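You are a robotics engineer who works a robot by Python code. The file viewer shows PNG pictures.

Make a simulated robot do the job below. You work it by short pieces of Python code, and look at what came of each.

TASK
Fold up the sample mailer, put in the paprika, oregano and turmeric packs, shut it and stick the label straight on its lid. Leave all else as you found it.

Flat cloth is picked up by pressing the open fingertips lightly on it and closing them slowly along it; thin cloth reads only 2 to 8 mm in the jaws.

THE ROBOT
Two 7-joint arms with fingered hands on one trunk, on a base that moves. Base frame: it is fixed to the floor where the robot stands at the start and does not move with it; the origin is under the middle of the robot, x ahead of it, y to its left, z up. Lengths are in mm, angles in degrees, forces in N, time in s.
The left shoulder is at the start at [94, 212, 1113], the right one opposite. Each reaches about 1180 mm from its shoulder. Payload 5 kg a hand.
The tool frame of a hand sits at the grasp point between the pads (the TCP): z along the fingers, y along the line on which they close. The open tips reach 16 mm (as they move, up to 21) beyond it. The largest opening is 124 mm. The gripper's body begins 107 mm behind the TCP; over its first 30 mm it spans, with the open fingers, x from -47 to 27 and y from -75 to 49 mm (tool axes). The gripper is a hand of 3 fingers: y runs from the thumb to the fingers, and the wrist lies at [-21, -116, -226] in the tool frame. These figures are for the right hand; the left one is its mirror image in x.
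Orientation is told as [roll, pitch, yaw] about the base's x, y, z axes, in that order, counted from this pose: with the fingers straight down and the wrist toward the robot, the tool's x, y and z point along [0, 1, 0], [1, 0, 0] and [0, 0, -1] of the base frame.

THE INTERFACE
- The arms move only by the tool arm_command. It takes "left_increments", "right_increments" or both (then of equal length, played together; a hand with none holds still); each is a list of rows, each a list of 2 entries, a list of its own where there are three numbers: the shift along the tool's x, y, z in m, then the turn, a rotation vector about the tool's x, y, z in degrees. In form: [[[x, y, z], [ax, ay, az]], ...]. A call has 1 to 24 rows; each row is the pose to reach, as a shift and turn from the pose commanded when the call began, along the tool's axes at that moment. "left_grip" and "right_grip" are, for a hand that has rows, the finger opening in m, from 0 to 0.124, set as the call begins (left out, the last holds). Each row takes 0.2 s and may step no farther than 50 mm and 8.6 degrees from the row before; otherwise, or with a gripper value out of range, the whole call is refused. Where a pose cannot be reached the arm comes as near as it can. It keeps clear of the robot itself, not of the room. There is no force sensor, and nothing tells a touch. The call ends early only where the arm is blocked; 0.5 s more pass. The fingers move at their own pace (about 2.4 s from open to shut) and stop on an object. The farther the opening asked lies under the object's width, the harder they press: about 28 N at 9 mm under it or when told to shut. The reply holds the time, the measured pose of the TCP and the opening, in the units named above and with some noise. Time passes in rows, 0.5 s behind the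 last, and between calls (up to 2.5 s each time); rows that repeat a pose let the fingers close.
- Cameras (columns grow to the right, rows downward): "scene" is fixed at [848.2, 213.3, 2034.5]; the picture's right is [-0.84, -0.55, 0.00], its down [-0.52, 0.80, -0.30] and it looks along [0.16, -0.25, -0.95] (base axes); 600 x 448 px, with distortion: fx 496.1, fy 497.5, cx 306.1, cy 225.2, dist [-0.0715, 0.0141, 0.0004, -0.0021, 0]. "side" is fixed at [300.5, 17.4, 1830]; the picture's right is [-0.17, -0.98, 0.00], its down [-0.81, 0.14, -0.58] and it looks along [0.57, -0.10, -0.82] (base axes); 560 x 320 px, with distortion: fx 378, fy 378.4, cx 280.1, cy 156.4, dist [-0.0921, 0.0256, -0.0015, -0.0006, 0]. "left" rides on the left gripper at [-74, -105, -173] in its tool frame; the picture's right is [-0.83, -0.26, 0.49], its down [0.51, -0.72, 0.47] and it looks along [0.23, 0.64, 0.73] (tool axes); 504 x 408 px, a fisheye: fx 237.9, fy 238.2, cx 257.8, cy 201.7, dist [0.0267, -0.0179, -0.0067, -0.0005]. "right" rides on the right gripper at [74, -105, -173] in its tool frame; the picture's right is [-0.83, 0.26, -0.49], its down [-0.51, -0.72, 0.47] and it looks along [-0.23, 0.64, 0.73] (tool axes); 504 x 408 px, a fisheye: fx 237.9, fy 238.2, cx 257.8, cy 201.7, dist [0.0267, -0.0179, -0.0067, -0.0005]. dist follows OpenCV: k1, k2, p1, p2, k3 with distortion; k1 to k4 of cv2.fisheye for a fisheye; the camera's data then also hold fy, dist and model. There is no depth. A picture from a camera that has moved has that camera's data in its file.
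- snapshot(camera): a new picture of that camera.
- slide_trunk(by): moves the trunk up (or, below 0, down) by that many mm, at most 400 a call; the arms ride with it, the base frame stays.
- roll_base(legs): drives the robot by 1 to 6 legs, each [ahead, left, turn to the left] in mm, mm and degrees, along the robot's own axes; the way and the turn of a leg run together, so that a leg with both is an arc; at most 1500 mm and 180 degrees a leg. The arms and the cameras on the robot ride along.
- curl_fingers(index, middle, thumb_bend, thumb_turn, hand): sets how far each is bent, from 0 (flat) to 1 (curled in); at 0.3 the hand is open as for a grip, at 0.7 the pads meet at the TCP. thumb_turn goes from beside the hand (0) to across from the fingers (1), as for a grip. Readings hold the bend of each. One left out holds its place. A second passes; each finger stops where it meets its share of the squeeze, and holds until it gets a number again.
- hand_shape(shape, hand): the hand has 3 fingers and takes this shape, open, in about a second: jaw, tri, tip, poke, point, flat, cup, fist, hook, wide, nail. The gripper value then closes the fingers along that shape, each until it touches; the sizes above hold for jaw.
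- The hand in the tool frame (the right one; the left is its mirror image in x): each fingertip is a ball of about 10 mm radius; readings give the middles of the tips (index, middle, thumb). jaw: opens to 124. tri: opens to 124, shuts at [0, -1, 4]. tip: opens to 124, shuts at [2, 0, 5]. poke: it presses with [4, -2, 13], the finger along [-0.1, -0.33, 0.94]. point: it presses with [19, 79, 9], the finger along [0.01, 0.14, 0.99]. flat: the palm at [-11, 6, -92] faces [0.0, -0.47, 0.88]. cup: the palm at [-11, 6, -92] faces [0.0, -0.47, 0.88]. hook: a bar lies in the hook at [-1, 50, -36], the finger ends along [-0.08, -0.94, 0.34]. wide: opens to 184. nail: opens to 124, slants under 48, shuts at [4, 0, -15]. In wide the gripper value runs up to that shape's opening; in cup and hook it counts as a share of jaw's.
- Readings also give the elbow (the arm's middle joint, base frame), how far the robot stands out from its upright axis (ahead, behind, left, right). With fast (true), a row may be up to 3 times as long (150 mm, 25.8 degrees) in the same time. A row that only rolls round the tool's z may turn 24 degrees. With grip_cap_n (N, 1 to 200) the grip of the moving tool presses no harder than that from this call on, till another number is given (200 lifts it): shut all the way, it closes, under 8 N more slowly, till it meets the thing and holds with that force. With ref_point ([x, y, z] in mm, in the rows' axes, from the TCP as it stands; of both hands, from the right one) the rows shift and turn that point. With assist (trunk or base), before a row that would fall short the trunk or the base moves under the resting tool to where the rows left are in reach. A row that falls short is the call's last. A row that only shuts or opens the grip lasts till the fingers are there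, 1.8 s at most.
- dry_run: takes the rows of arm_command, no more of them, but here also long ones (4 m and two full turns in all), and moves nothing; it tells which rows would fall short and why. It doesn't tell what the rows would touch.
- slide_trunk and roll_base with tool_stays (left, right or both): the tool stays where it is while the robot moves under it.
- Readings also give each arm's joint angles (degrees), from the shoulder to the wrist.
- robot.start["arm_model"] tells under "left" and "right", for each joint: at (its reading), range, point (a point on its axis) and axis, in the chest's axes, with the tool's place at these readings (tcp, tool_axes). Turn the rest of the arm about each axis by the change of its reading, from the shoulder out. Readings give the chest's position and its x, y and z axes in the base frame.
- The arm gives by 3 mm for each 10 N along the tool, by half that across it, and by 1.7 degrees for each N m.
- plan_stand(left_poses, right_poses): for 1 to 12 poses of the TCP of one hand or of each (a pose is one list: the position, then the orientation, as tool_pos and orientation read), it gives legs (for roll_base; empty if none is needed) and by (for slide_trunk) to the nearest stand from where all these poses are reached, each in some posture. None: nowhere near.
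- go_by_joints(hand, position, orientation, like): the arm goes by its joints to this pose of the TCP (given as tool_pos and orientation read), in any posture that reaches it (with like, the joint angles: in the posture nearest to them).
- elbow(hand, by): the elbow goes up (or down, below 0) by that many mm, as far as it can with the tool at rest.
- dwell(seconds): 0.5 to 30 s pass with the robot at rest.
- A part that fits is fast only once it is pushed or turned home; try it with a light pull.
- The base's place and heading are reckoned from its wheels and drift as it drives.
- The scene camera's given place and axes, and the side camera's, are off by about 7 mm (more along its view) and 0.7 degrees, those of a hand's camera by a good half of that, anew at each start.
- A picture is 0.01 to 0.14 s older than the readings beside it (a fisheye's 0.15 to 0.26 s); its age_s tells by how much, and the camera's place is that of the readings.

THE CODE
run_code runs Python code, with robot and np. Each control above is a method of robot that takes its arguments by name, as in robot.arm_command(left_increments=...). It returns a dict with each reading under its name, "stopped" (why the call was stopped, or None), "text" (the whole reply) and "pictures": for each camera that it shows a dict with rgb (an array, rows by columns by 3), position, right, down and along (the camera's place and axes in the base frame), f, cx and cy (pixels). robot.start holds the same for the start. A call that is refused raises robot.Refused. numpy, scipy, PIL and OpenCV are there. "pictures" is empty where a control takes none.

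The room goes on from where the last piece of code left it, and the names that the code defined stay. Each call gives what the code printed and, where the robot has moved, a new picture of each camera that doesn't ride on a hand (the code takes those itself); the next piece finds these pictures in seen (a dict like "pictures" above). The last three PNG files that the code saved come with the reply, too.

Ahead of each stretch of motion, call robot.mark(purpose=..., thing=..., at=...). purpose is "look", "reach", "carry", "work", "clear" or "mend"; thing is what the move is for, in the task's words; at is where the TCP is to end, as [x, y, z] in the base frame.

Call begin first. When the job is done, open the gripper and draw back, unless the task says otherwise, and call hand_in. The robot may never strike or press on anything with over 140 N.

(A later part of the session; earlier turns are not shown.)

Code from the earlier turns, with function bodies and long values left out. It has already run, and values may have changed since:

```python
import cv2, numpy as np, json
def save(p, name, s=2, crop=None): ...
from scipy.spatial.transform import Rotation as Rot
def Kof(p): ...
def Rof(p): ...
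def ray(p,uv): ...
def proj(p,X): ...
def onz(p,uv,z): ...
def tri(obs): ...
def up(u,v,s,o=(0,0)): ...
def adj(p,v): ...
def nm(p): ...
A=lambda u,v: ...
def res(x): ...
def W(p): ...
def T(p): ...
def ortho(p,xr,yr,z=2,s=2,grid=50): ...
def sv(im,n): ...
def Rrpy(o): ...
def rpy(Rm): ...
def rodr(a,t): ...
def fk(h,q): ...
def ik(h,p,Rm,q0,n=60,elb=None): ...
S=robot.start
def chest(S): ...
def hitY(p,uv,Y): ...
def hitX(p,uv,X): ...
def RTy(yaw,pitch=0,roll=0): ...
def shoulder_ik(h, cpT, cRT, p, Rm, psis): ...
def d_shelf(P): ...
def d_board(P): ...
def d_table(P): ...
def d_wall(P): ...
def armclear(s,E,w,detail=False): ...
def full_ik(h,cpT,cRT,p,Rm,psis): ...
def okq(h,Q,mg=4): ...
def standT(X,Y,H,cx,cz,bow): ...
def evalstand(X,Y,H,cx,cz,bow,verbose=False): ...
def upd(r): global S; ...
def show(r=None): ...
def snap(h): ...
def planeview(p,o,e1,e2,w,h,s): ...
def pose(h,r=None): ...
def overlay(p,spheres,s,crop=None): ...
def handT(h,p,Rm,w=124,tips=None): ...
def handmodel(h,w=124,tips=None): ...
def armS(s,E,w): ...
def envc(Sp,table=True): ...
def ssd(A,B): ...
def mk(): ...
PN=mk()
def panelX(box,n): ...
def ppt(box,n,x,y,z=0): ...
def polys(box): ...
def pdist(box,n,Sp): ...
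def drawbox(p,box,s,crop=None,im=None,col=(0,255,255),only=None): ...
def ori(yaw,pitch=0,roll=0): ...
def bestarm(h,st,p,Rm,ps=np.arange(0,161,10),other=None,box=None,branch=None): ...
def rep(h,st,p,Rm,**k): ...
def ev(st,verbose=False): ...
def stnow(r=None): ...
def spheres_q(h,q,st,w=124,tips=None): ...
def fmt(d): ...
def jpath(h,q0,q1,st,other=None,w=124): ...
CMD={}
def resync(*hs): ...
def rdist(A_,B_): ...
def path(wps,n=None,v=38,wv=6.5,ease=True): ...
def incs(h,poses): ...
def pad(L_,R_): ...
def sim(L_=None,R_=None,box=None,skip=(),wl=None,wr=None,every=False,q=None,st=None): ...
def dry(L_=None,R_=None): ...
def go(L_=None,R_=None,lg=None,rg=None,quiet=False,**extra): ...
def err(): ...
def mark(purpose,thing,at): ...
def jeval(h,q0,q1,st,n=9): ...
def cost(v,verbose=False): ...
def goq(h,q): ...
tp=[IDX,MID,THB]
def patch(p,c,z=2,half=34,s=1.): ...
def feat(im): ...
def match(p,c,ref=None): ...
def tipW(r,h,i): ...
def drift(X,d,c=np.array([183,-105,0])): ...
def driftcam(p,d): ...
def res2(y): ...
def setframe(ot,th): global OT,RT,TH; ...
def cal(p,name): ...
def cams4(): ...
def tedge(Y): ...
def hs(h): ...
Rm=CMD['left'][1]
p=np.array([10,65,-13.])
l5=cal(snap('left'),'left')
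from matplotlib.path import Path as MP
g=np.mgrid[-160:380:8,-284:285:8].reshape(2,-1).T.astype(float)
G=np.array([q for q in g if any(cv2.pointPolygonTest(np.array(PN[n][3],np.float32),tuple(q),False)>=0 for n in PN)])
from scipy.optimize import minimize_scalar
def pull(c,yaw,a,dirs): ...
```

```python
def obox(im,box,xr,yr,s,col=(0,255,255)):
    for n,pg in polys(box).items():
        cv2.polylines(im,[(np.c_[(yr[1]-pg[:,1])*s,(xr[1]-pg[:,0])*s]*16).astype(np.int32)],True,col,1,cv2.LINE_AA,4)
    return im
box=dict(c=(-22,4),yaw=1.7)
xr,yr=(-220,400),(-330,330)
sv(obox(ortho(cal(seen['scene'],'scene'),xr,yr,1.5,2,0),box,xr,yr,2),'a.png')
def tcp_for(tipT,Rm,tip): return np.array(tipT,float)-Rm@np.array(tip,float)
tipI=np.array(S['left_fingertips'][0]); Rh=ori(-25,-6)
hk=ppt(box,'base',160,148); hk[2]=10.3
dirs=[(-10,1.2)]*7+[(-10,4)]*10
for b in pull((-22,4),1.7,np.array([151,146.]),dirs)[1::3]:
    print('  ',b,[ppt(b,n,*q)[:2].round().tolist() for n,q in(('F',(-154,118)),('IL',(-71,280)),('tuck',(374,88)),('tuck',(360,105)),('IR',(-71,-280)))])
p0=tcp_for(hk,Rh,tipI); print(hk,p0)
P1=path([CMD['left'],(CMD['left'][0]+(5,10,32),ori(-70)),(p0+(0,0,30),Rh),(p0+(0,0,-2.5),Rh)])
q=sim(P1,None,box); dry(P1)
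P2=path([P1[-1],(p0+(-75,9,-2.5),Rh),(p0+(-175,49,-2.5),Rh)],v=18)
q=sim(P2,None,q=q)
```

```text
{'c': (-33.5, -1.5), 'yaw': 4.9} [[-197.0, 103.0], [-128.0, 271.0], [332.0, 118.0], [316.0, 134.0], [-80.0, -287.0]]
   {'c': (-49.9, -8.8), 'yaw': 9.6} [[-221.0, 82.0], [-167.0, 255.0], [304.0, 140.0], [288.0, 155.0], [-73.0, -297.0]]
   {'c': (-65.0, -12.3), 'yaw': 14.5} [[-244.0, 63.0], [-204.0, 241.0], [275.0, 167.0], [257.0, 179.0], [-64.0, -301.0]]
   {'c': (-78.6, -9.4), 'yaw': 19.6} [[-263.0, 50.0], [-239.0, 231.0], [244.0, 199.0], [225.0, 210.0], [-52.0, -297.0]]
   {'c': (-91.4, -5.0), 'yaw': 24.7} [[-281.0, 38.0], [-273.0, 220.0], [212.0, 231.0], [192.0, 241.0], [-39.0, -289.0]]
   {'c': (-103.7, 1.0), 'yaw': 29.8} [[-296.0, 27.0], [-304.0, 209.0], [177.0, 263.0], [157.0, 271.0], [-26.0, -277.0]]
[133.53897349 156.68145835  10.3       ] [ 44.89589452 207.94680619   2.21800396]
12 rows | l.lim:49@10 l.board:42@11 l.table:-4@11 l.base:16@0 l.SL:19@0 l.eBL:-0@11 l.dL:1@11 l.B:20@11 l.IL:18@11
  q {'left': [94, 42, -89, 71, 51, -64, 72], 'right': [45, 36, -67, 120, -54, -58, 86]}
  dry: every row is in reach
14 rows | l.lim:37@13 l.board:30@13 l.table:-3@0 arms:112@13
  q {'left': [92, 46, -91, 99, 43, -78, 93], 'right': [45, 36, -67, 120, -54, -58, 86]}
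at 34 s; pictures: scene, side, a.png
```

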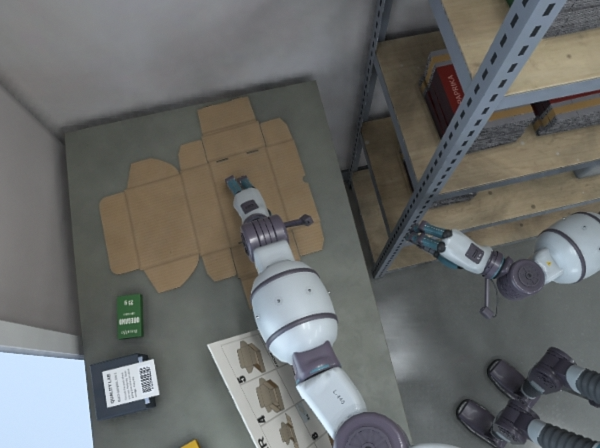

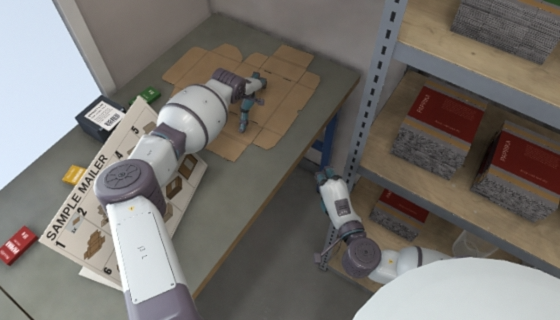

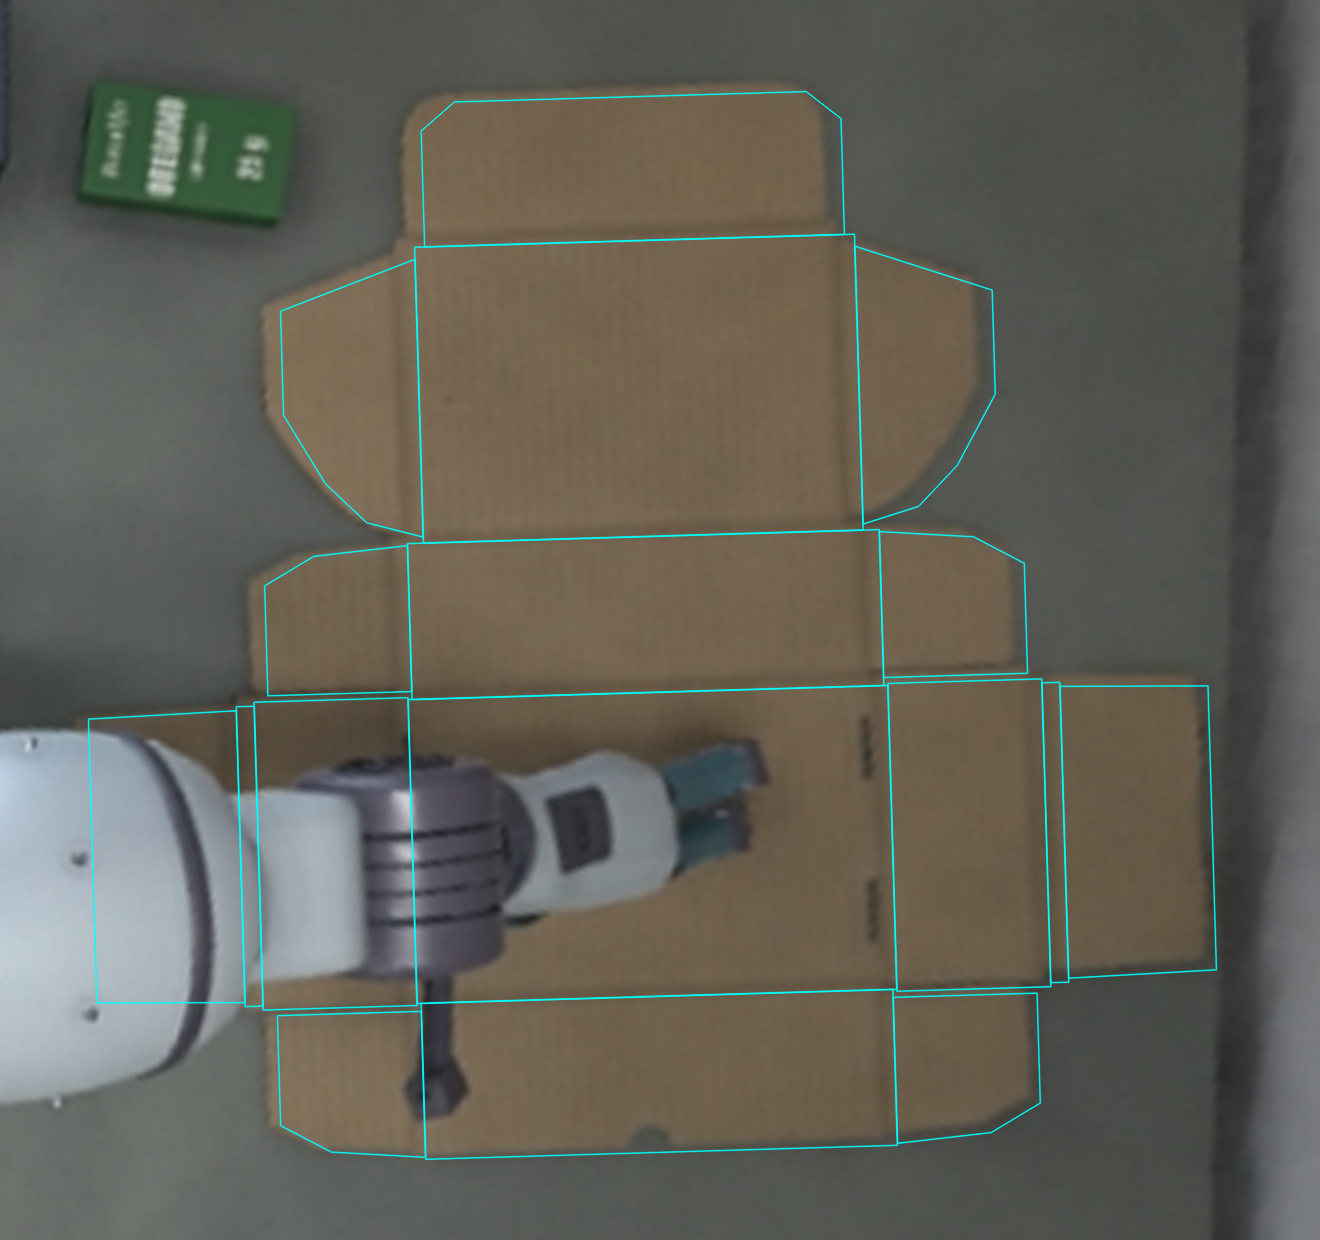

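```python
box=dict(c=(-21,8.5),yaw=2.1)
hk=ppt(box,'base',163,153); hk[2]=10.3; p0=tcp_for(hk,Rh,tipI)
P1=path([CMD['left'],(CMD['left'][0]+(5,10,32),ori(-70)),(p0+(0,0,30),Rh),(p0+(0,0,-2.0),Rh)])
mark('reach','sample mailer',p0); go(P1)
mark('carry','sample mailer',p0+(-178,49,0))
P2=path([P1[-1],(p0+(-75,9,-2.0),Rh)],v=18); go(P2)
sv(ortho(cal(snap('scene'),'scene'),(-320,400),(-330,400),1.5,1.6),'a.png')
save(snap('left'),'b.png',2)
```

```text
t 37.3 stopped: None base [183.6, -105.3, -8.7]
left T [ 48.4 218.5   0.5] [ -0.1   6.  -25.2] w 183.8 wide q [ 94  43 -88  73  51 -64  72] elb [-87. 703. 345.]
right T [-371.1  233.9   58.6] [ -0.1 -55.1 -44.3] w 0.0 jaw q [ 45  36 -67 120 -54 -58  86] elb [-1000.   312.    83.]
  left meas-cmd [ 0.8 -0.1  0.3] [-0.1  0.  -0.2] tips [[-9, 101, -19], [16, 102, -20], [0, -103, -19]]
  right meas-cmd [ 0.2 -1.4 -1.2] [0.1 0.  0.1] tips [[4, 9, 4], [-16, 3, 3], [-2, -4, 2]]
t 39.2 stopped: None base [183.6, -105.3, -8.7]
left T [-28.  227.7   0.3] [ -0.2   5.7 -25.2] w 183.8 wide q [ 93  45 -89  85  46 -70  82] elb [-82. 719. 340.]
right T [-371.   233.8   58.2] [ -0.1 -55.1 -44.3] w 0.0 jaw q [ 45  36 -67 120 -54 -58  86] elb [-1000.   312.    83.]
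  left meas-cmd [-0.6  0.1  0.1] [-0.3 -0.2 -0.1] tips [[-9, 101, -20], [16, 103, -19], [0, -103, -19]]
  right meas-cmd [ 0.3 -1.6 -1.6] [0.1 0.  0.1] tips [[4, 9, 4], [-16, 3, 3], [-2, -4, 2]]
at 39 s; pictures: scene, side, a.png, b.png
```

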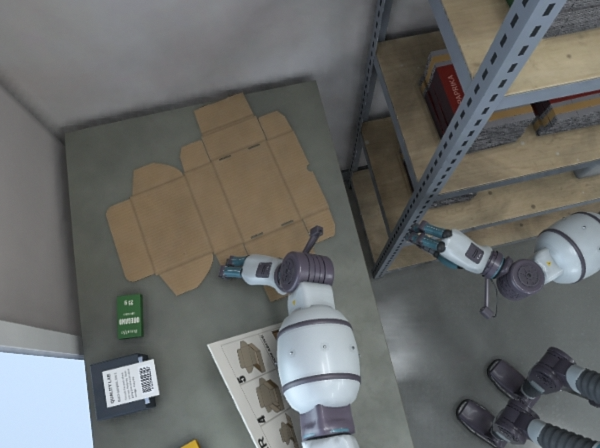

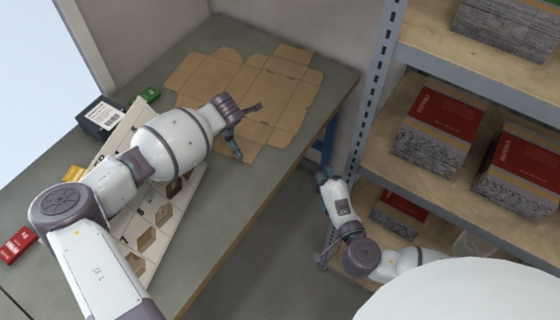

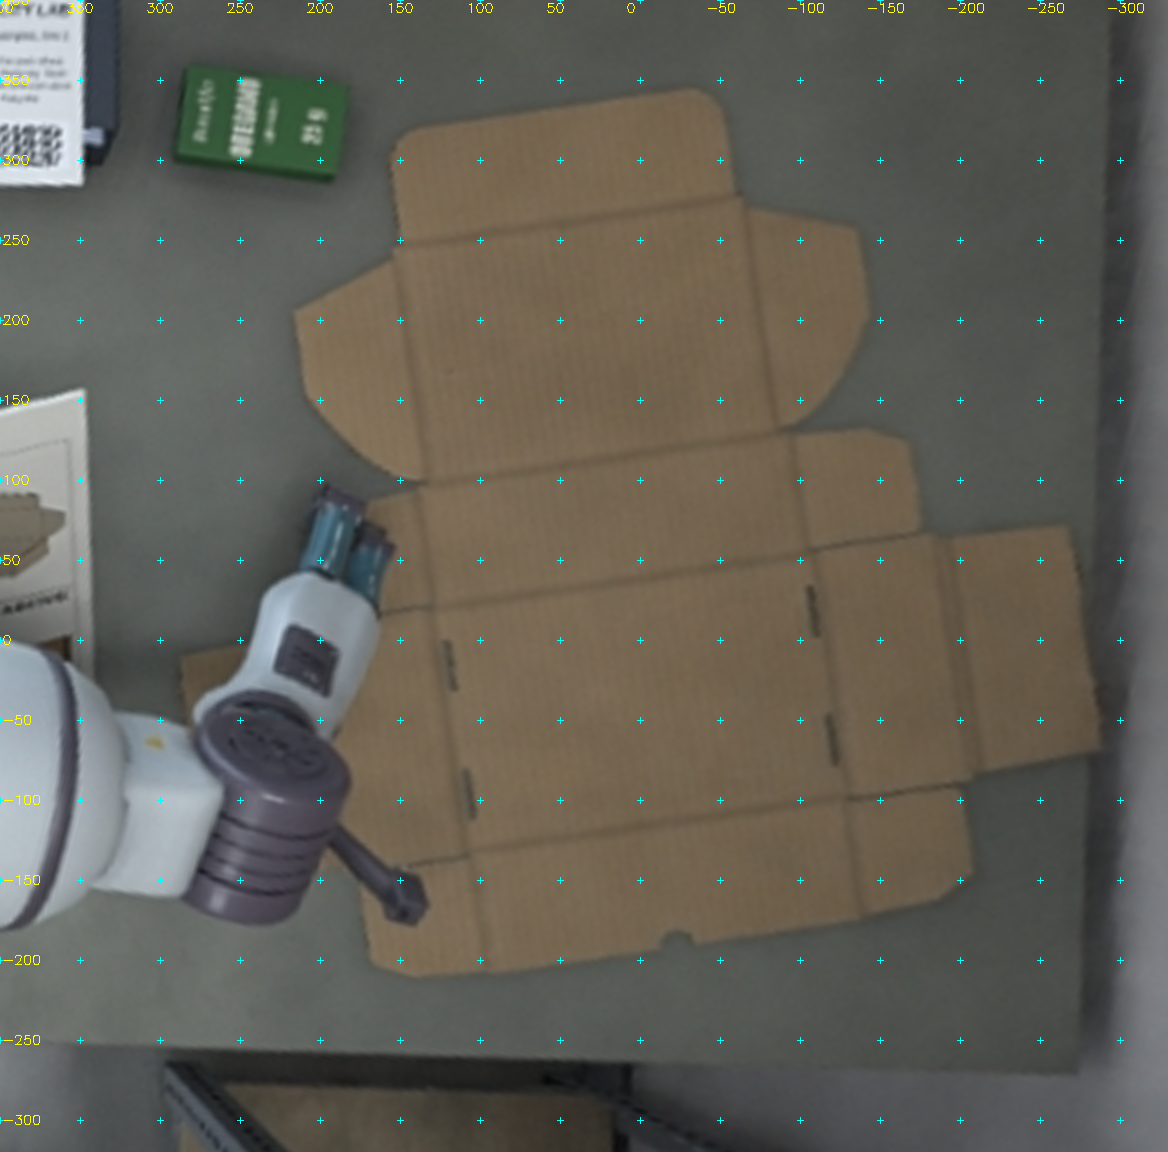

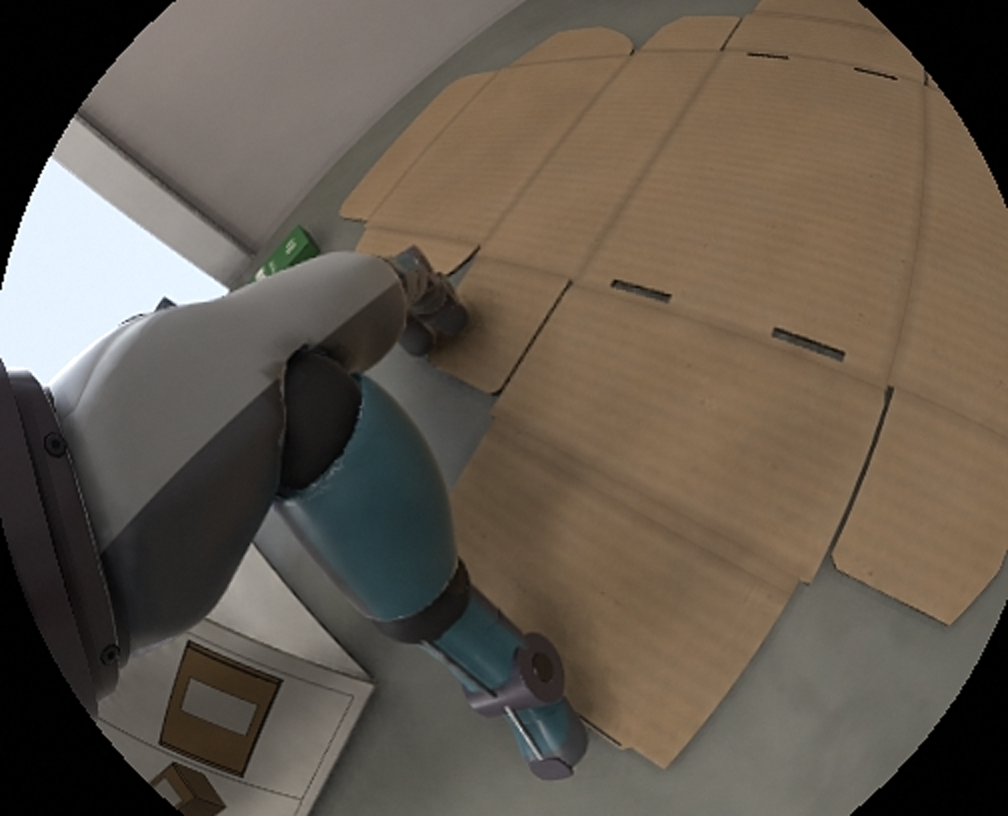

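```python
box=dict(c=(-39.5,-3),yaw=8.2)
p,Rm=CMD['left']; mark('mend','sample mailer',ppt(box,'base',140,160)+(0,0,5))
go(path([CMD['left'],(p+(25,-15,38),ori(-22,-6))]),quiet=True)
r=upd(robot.hand_shape(shape='nail',hand='left')); print(S['left_fingertips'],S['left_bend'])
hk=ppt(box,'base',166,160); print(hk)
Rh=ori(-15,-8)
P1=path([CMD['left'],(tcp_for((hk[0],hk[1],30),Rh,(-4,30,-5)),Rh)],n=8)
sim(P1,None,box,wl=44); go(P1,lg=44); print(S['left_bend'])
C=cams4()
save(C['left'],'a.png',6,(170,120,340,340)); sv(overlay(C['right'],hs('left')[tp],10,(70,120,190,220)),'b.png')
sv(obox(ortho(C['left'],(-100,250),(0,330),1.5,3),box,(-100,250),(0,330),3),'c.png')
```

```text
[[0.0, 71.9, 3.1], [12.4, -2.7, -54.3], [-2.5, -73.9, 1.9]] [0.29, 0.92, 0.29, 0.97]
[101.98222494 179.04059994   1.5       ]
8 rows | l.lim:43@0 l.board:50@0 l.table:10@7 l.eBL:9@5 l.SL:22@4 l.IL:22@3 l.TL:22@3 l.dL:11@7
  q {'left': [96, 38, -87, 62, 54, -70, 74], 'right': [45, 36, -67, 120, -54, -58, 86]}
t 43.4 stopped: None base [183.6, -105.3, -8.7]
left T [ 73.1 191.6  30.1] [ -0.2   7.9 -15.1] w 43.5 nail q [ 96  38 -86  63  54 -70  74] elb [-101.  656.  353.]
right T [-372.5  234.9   58.8] [ -0.1 -55.1 -44.3] w 0.0 jaw q [ 44  36 -67 120 -54 -58  86] elb [-999.  312.   86.]
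  left meas-cmd [-0.5  0.9  0.9] [-0.2 -0.  -0. ] tips [[-3, 32, -14], [14, -4, -57], [-3, -32, -16]]
  right meas-cmd [-1.2 -0.5 -1. ] [0.1 0.  0.1] tips [[4, 9, 4], [-16, 3, 3], [-2, -4, 2]]
[0.66, 0.93, 0.48, 1.0]
at 43 s; pictures: scene, side, a.png, b.png, c.png
```

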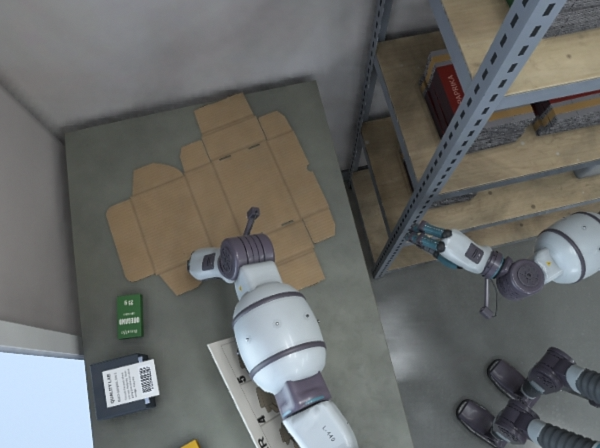

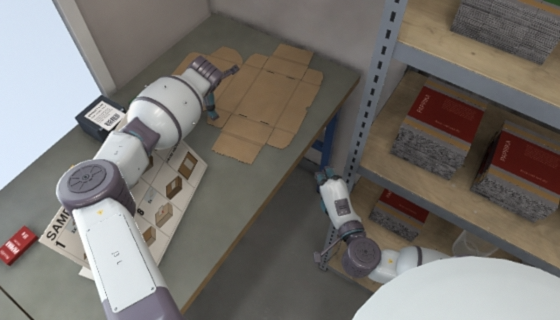

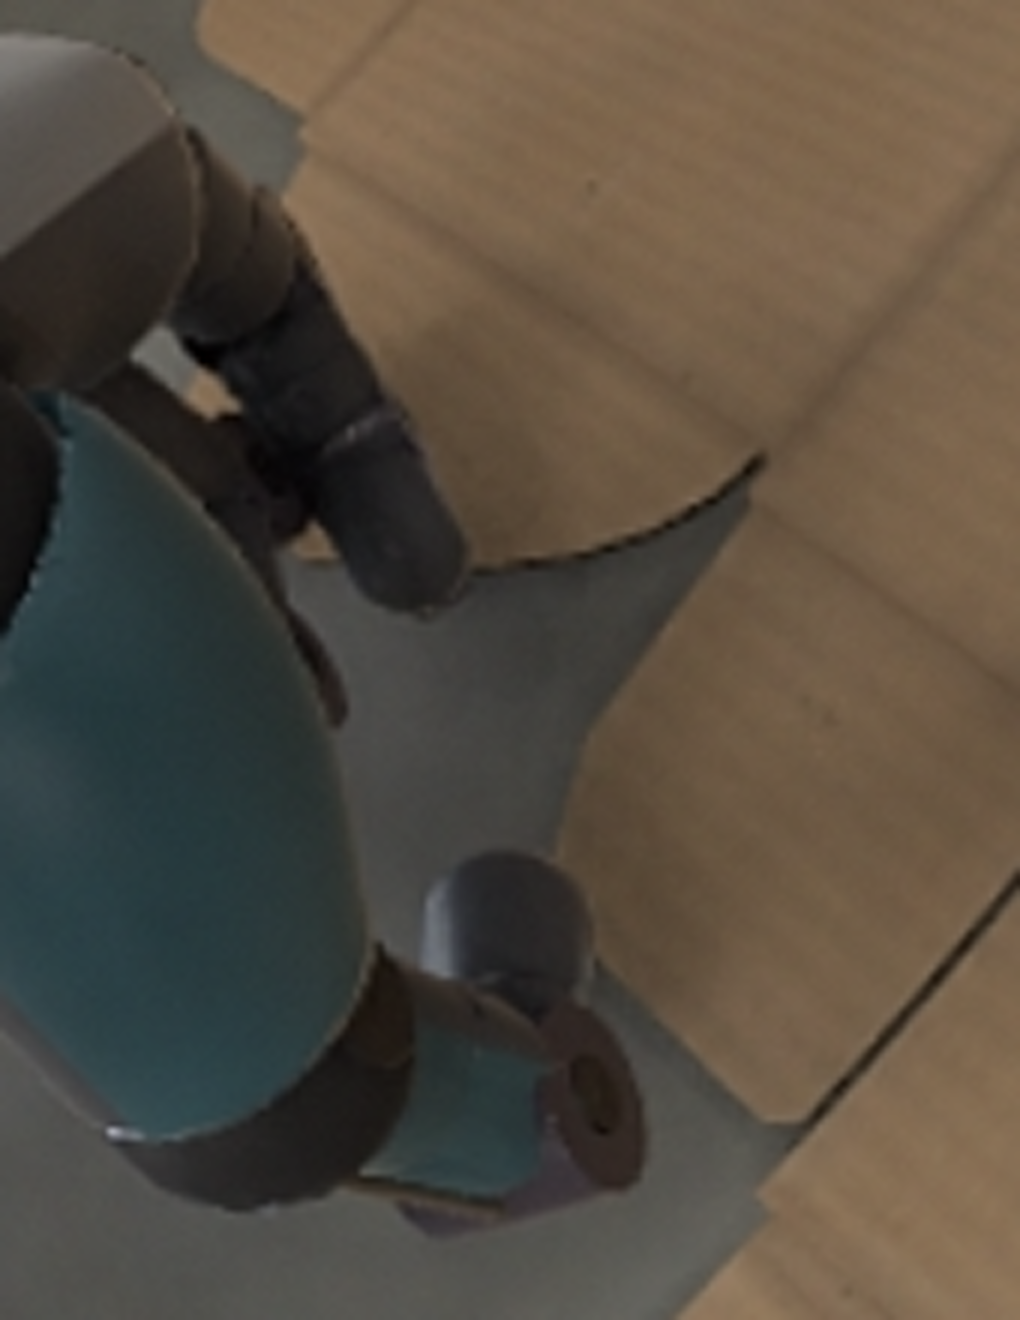

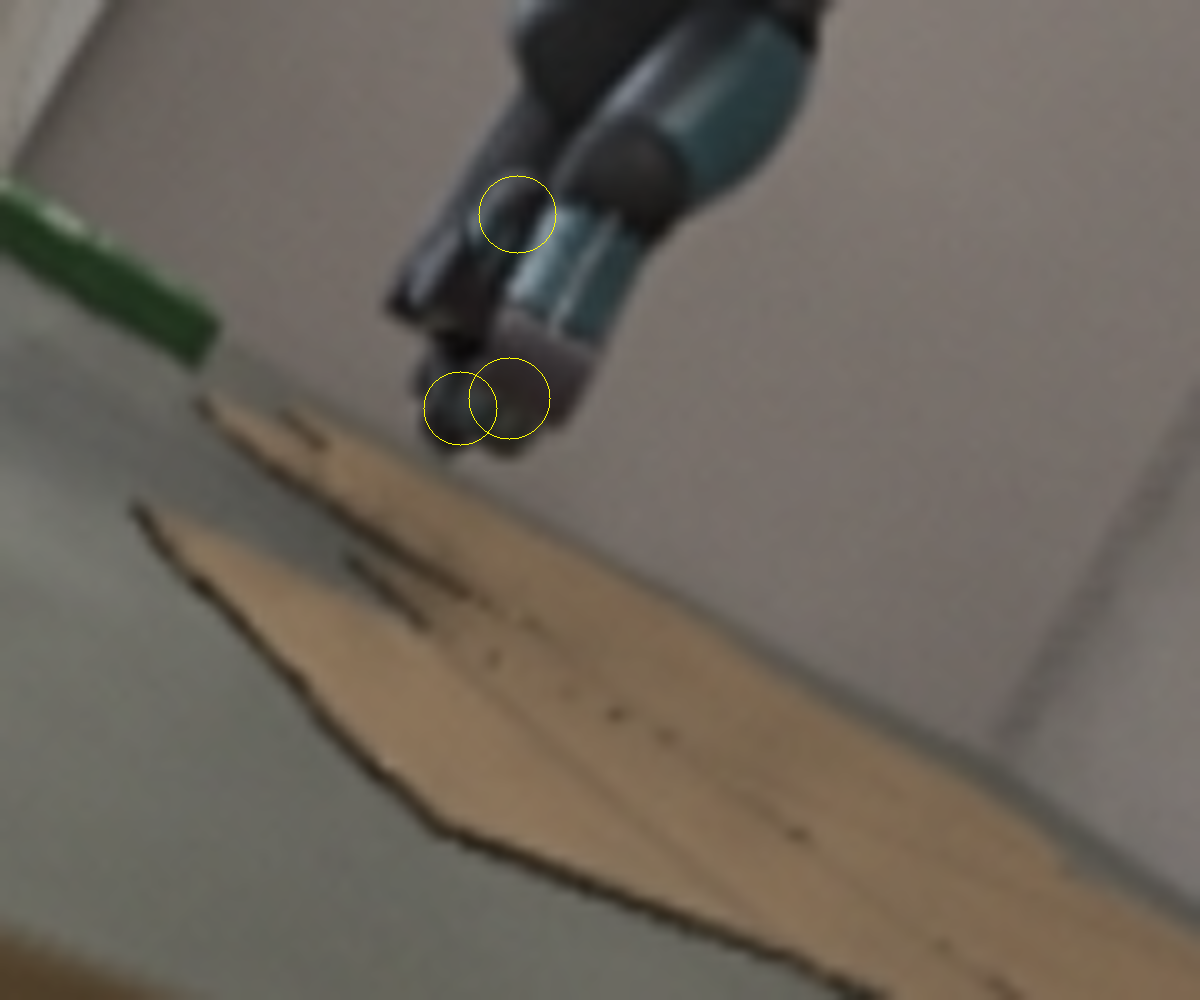

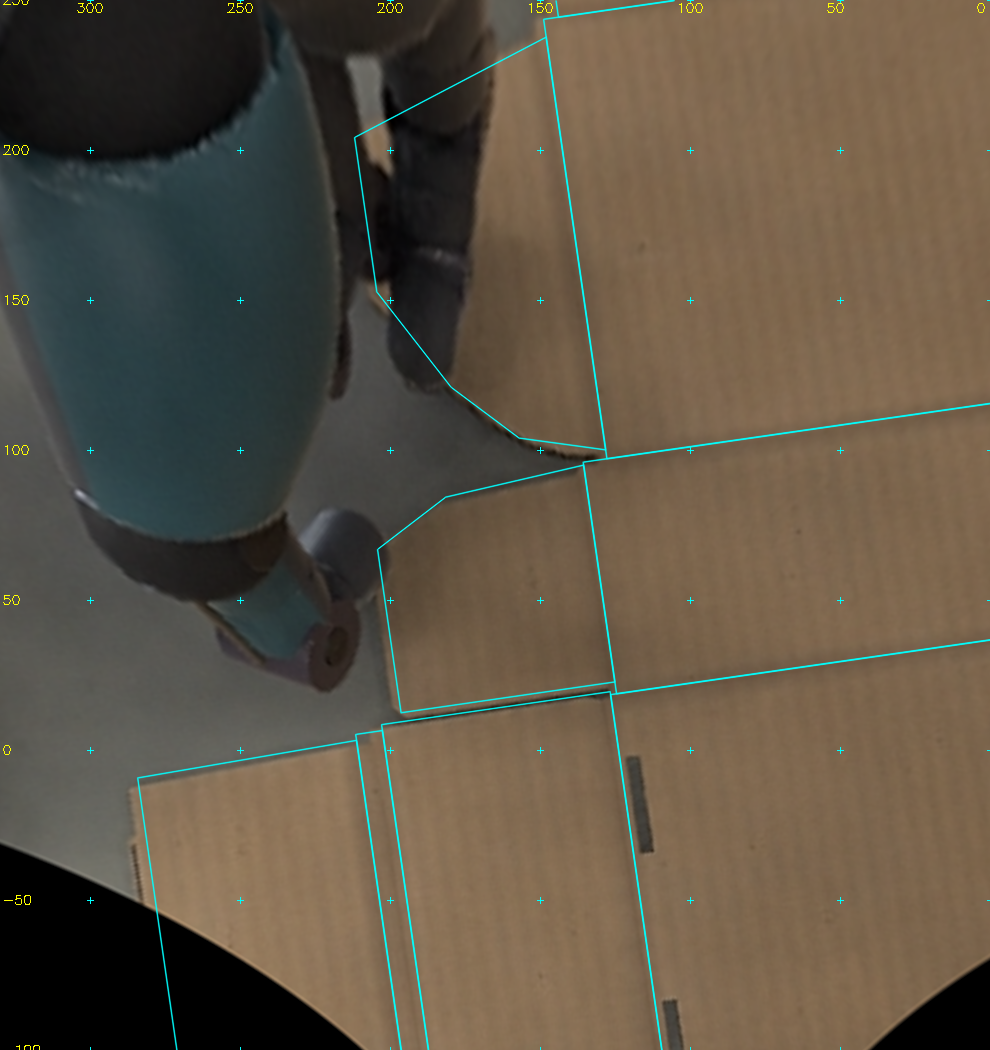

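```python
box=dict(c=(-40.5,-2),yaw=8.2)
tipI=np.array(S['left_fingertips'][0]); hk=ppt(box,'base',165,150); hk[2]=8.5
p0=tcp_for(hk,Rh,tipI); mark('reach','sample mailer',p0)
go([(p0+(0,1,16),Rh),(p0+(0,0,7),Rh),(p0+(0,0,2),Rh),(p0,Rh)])
mark('carry','sample mailer',p0+(-140,35,0))
go([(p0+(-d,d*0.15,0),Rh) for d in(5,12,20,30,40)])
C=cams4()
save(C['left'],'a.png',6,(170,120,340,340)); save(C['right'],'b.png',10,(70,120,190,220))
sv(obox(ortho(C['scene'],(-320,400),(-330,400),1.5,1.6),box,(-320,400),(-330,400),1.6),'c.png')
```

```text
t 44.8 stopped: None base [183.6, -105.3, -8.7]
left T [ 68.7 182.8  -1.3] [ -0.1   8.  -15.1] w 44.8 nail q [ 94  36 -86  59  53 -68  74] elb [-109.  644.  339.]
right T [-372.7  234.8   58.9] [ -0.1 -55.1 -44.3] w 0.0 jaw q [ 44  36 -67 120 -54 -58  86] elb [-999.  312.   86.]
  left meas-cmd [-0.9  1.  -0.5] [-0.1  0.  -0.1] tips [[-4, 32, -15], [14, -4, -57], [-2, -34, -16]]
  right meas-cmd [-1.4 -0.6 -0.9] [0.1 0.  0.1] tips [[4, 9, 4], [-16, 3, 3], [-2, -4, 2]]
t 46.3 stopped: None base [183.6, -105.3, -8.7]
left T [ 29.9 187.7  -0.7] [ -0.1   7.9 -15.1] w 43.3 nail q [ 94  38 -88  67  51 -70  80] elb [-102.  657.  339.]
right T [-372.7  234.8   58.9] [ -0.1 -55.1 -44.3] w 0.0 jaw q [ 45  36 -67 120 -54 -58  86] elb [-1003.   313.    86.]
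  left meas-cmd [ 0.3 -0.2  0.1] [-0.1 -0.1 -0.1] tips [[-2, 32, -14], [14, -4, -57], [-2, -34, -16]]
  right meas-cmd [-1.4 -0.6 -0.9] [0.1 0.  0.1] tips [[4, 9, 4], [-16, 3, 3], [-2, -4, 2]]
at 46 s; pictures: scene, side, a.png, b.png, c.png
```

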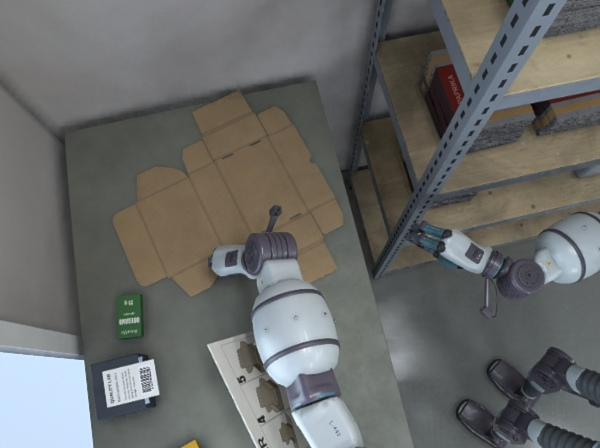

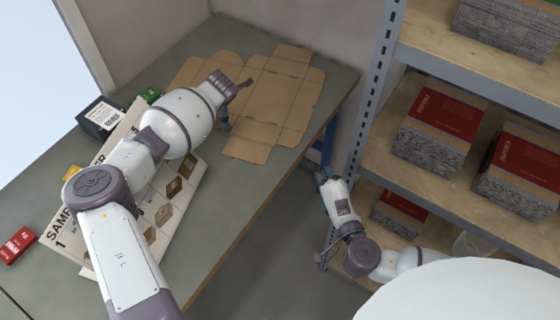

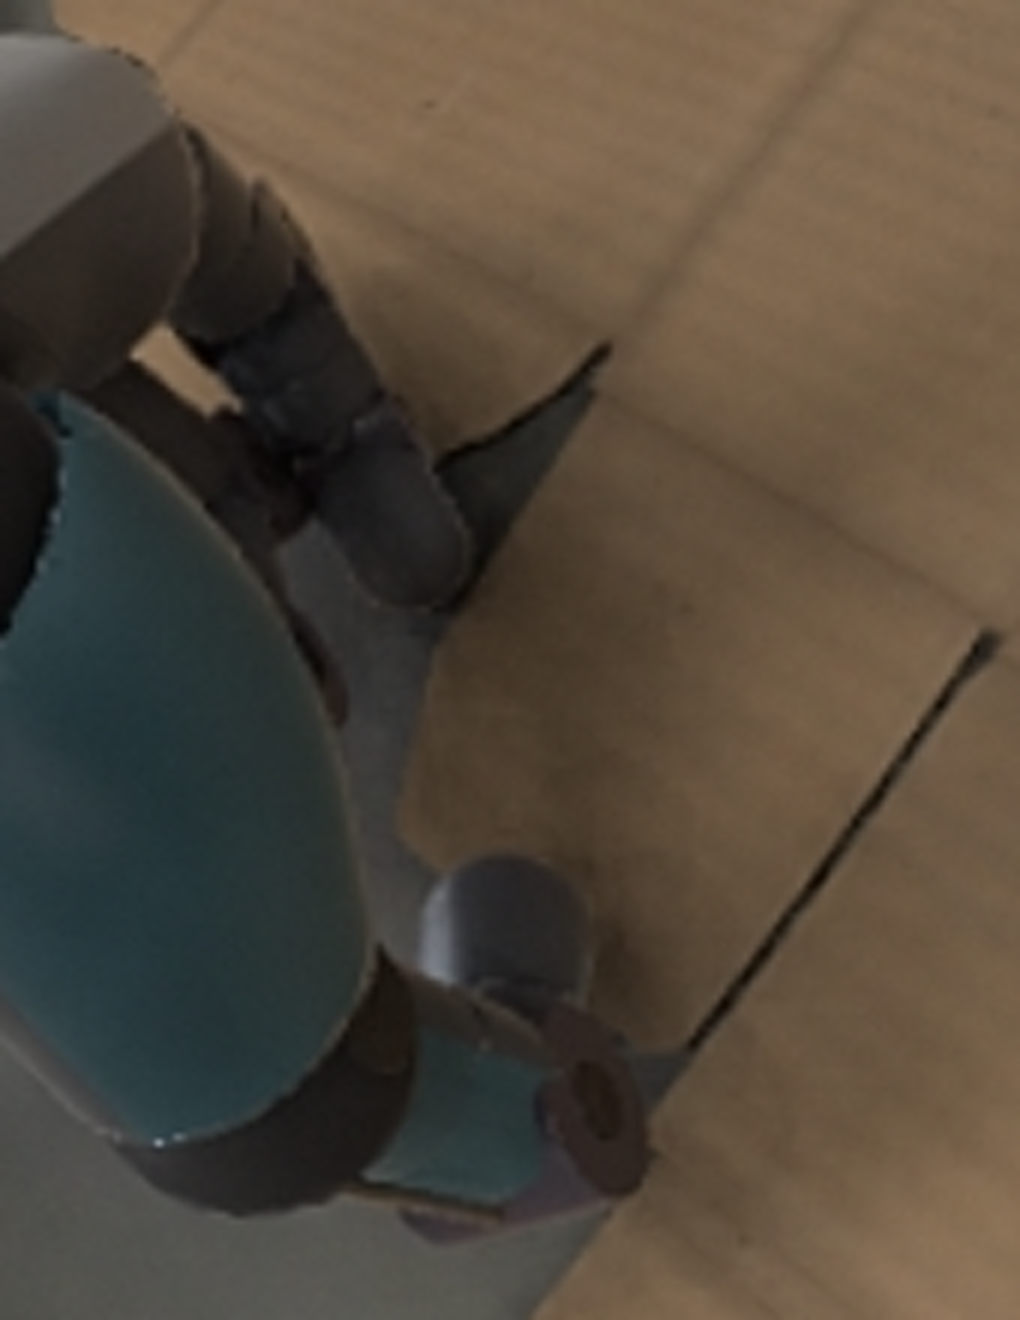

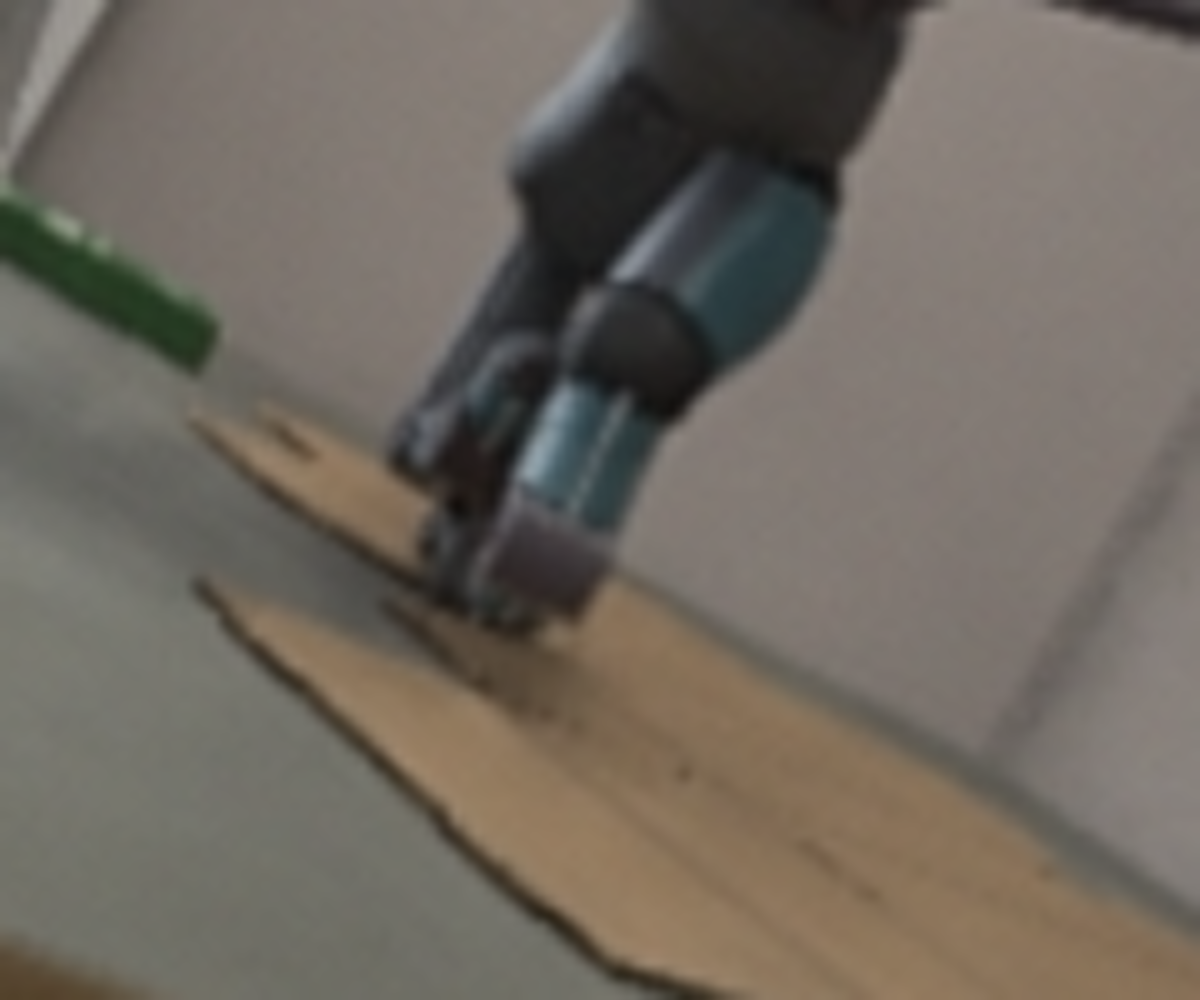

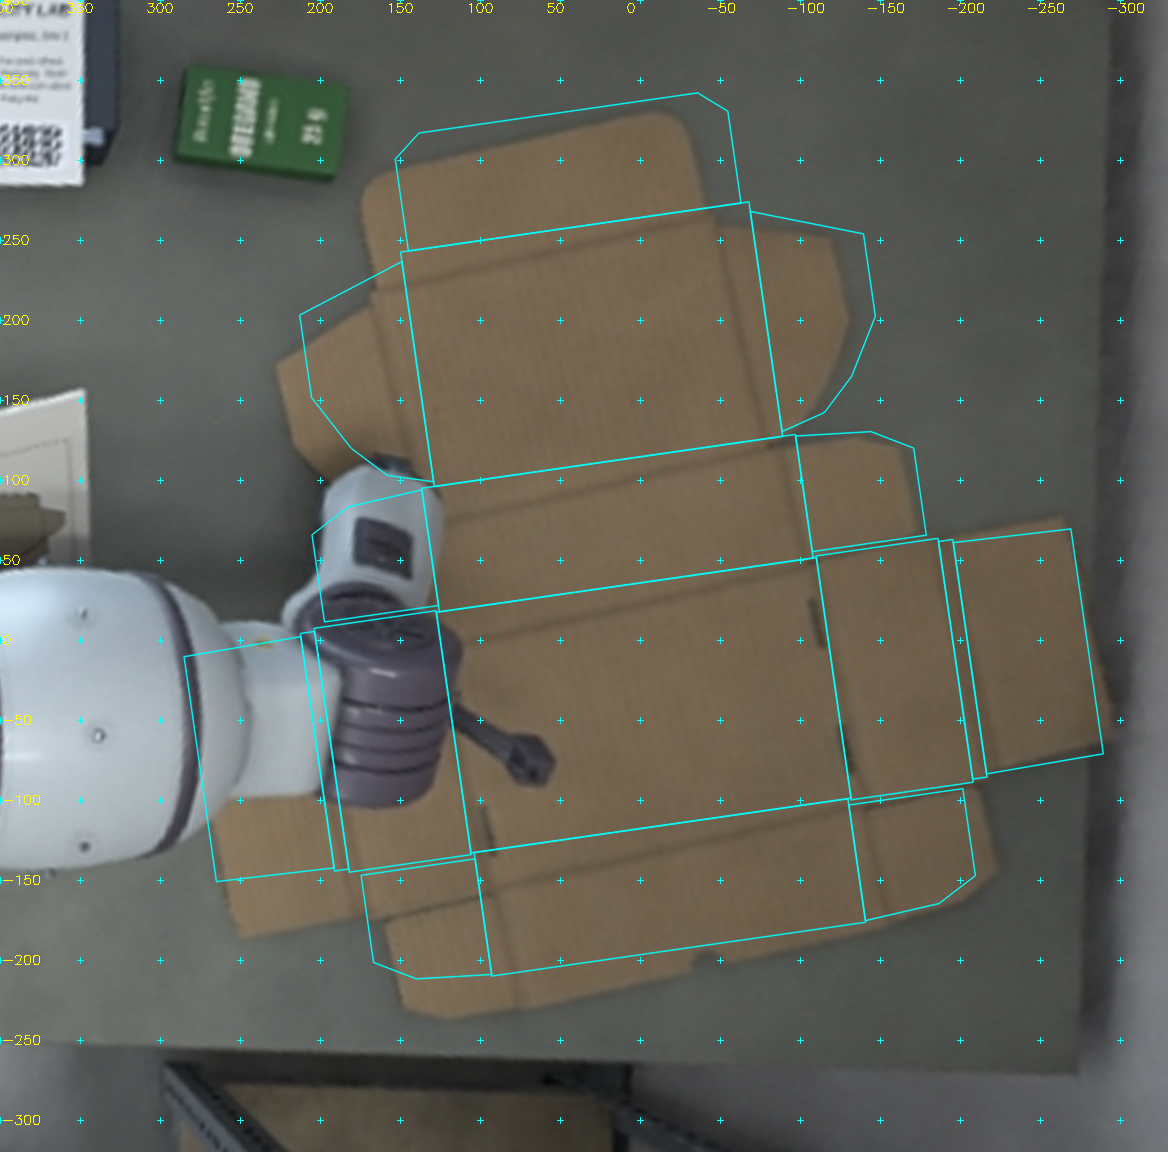

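```python
box=dict(c=(-55,-8),yaw=12.6)
for b in pull(box['c'],box['yaw'],np.array([150,154.]),[(-10,3)]*13)[3::3]:
    print('  ',b,[ppt(b,n,*q)[:2].round().tolist() for n,q in(('F',(-154,118)),('IL',(-71,280)),('IL',(-73,206)),('tuck',(360,105)),('IR',(-71,-280)))])
t0=CMD['left'][0]+Rh@tipI
P2=[]
for s in(0.05,0.14,0.26,0.39,0.52,0.65,0.77,0.88,0.96,1):
    Rm=ori(-15+17*s,-8); P2.append((tcp_for(t0+np.array([-125,36,0])*s+(0,0,-1.5*min(1,s*5)),Rm,tipI),Rm))
sim(P2); dry(P2); go(P2)
C=cams4()
save(C['left'],'a.png',2.5); sv(ortho(C['side'],(-370,350),(-330,400),1.5,1.6),'b.png')
sv(ortho(C['scene'],(-370,350),(-330,400),1.5,1.6),'c.png')
```

```text
{'c': (-73.3, -7.7), 'yaw': 19.2} [[-258.0, 53.0], [-232.0, 233.0], [-210.0, 163.0], [232.0, 210.0], [-48.0, -295.0]]
   {'c': (-86.2, -5.8), 'yaw': 24.1} [[-275.0, 39.0], [-265.0, 221.0], [-237.0, 152.0], [200.0, 237.0], [-37.0, -290.0]]
   {'c': (-98.6, -2.4), 'yaw': 29.0} [[-290.0, 26.0], [-296.0, 208.0], [-262.0, 142.0], [165.0, 264.0], [-25.0, -282.0]]
   {'c': (-110.7, 2.5), 'yaw': 33.9} [[-304.0, 15.0], [-326.0, 195.0], [-286.0, 133.0], [130.0, 290.0], [-13.0, -270.0]]
10 rows | l.lim:26@9 l.board:58@6 l.table:-2@7
  q {'left': [92, 37, -88, 85, 48, -89, 110], 'right': [45, 36, -67, 120, -54, -58, 86]}
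  dry: every row is in reach
t 48.9 stopped: None base [183.6, -105.3, -8.7]
left T [-96.9 214.9  -1.6] [-0.2  7.8  2.1] w 44.5 nail q [ 92  38 -88  85  48 -89 110] elb [-103.  659.  325.]
right T [-370.8  235.    59.6] [ -0.1 -55.1 -44.3] w 0.0 jaw q [ 45  36 -67 120 -54 -58  86] elb [-1003.   313.    86.]
  left meas-cmd [0.6 0.8 0.7] [-0.2 -0.2  0.2] tips [[-3, 32, -15], [14, -4, -57], [-2, -34, -16]]
  right meas-cmd [ 0.5 -0.4 -0.2] [0.1 0.  0.1] tips [[4, 9, 4], [-16, 3, 3], [-2, -4, 2]]
at 49 s; pictures: scene, side, a.png, b.png, c.png
```

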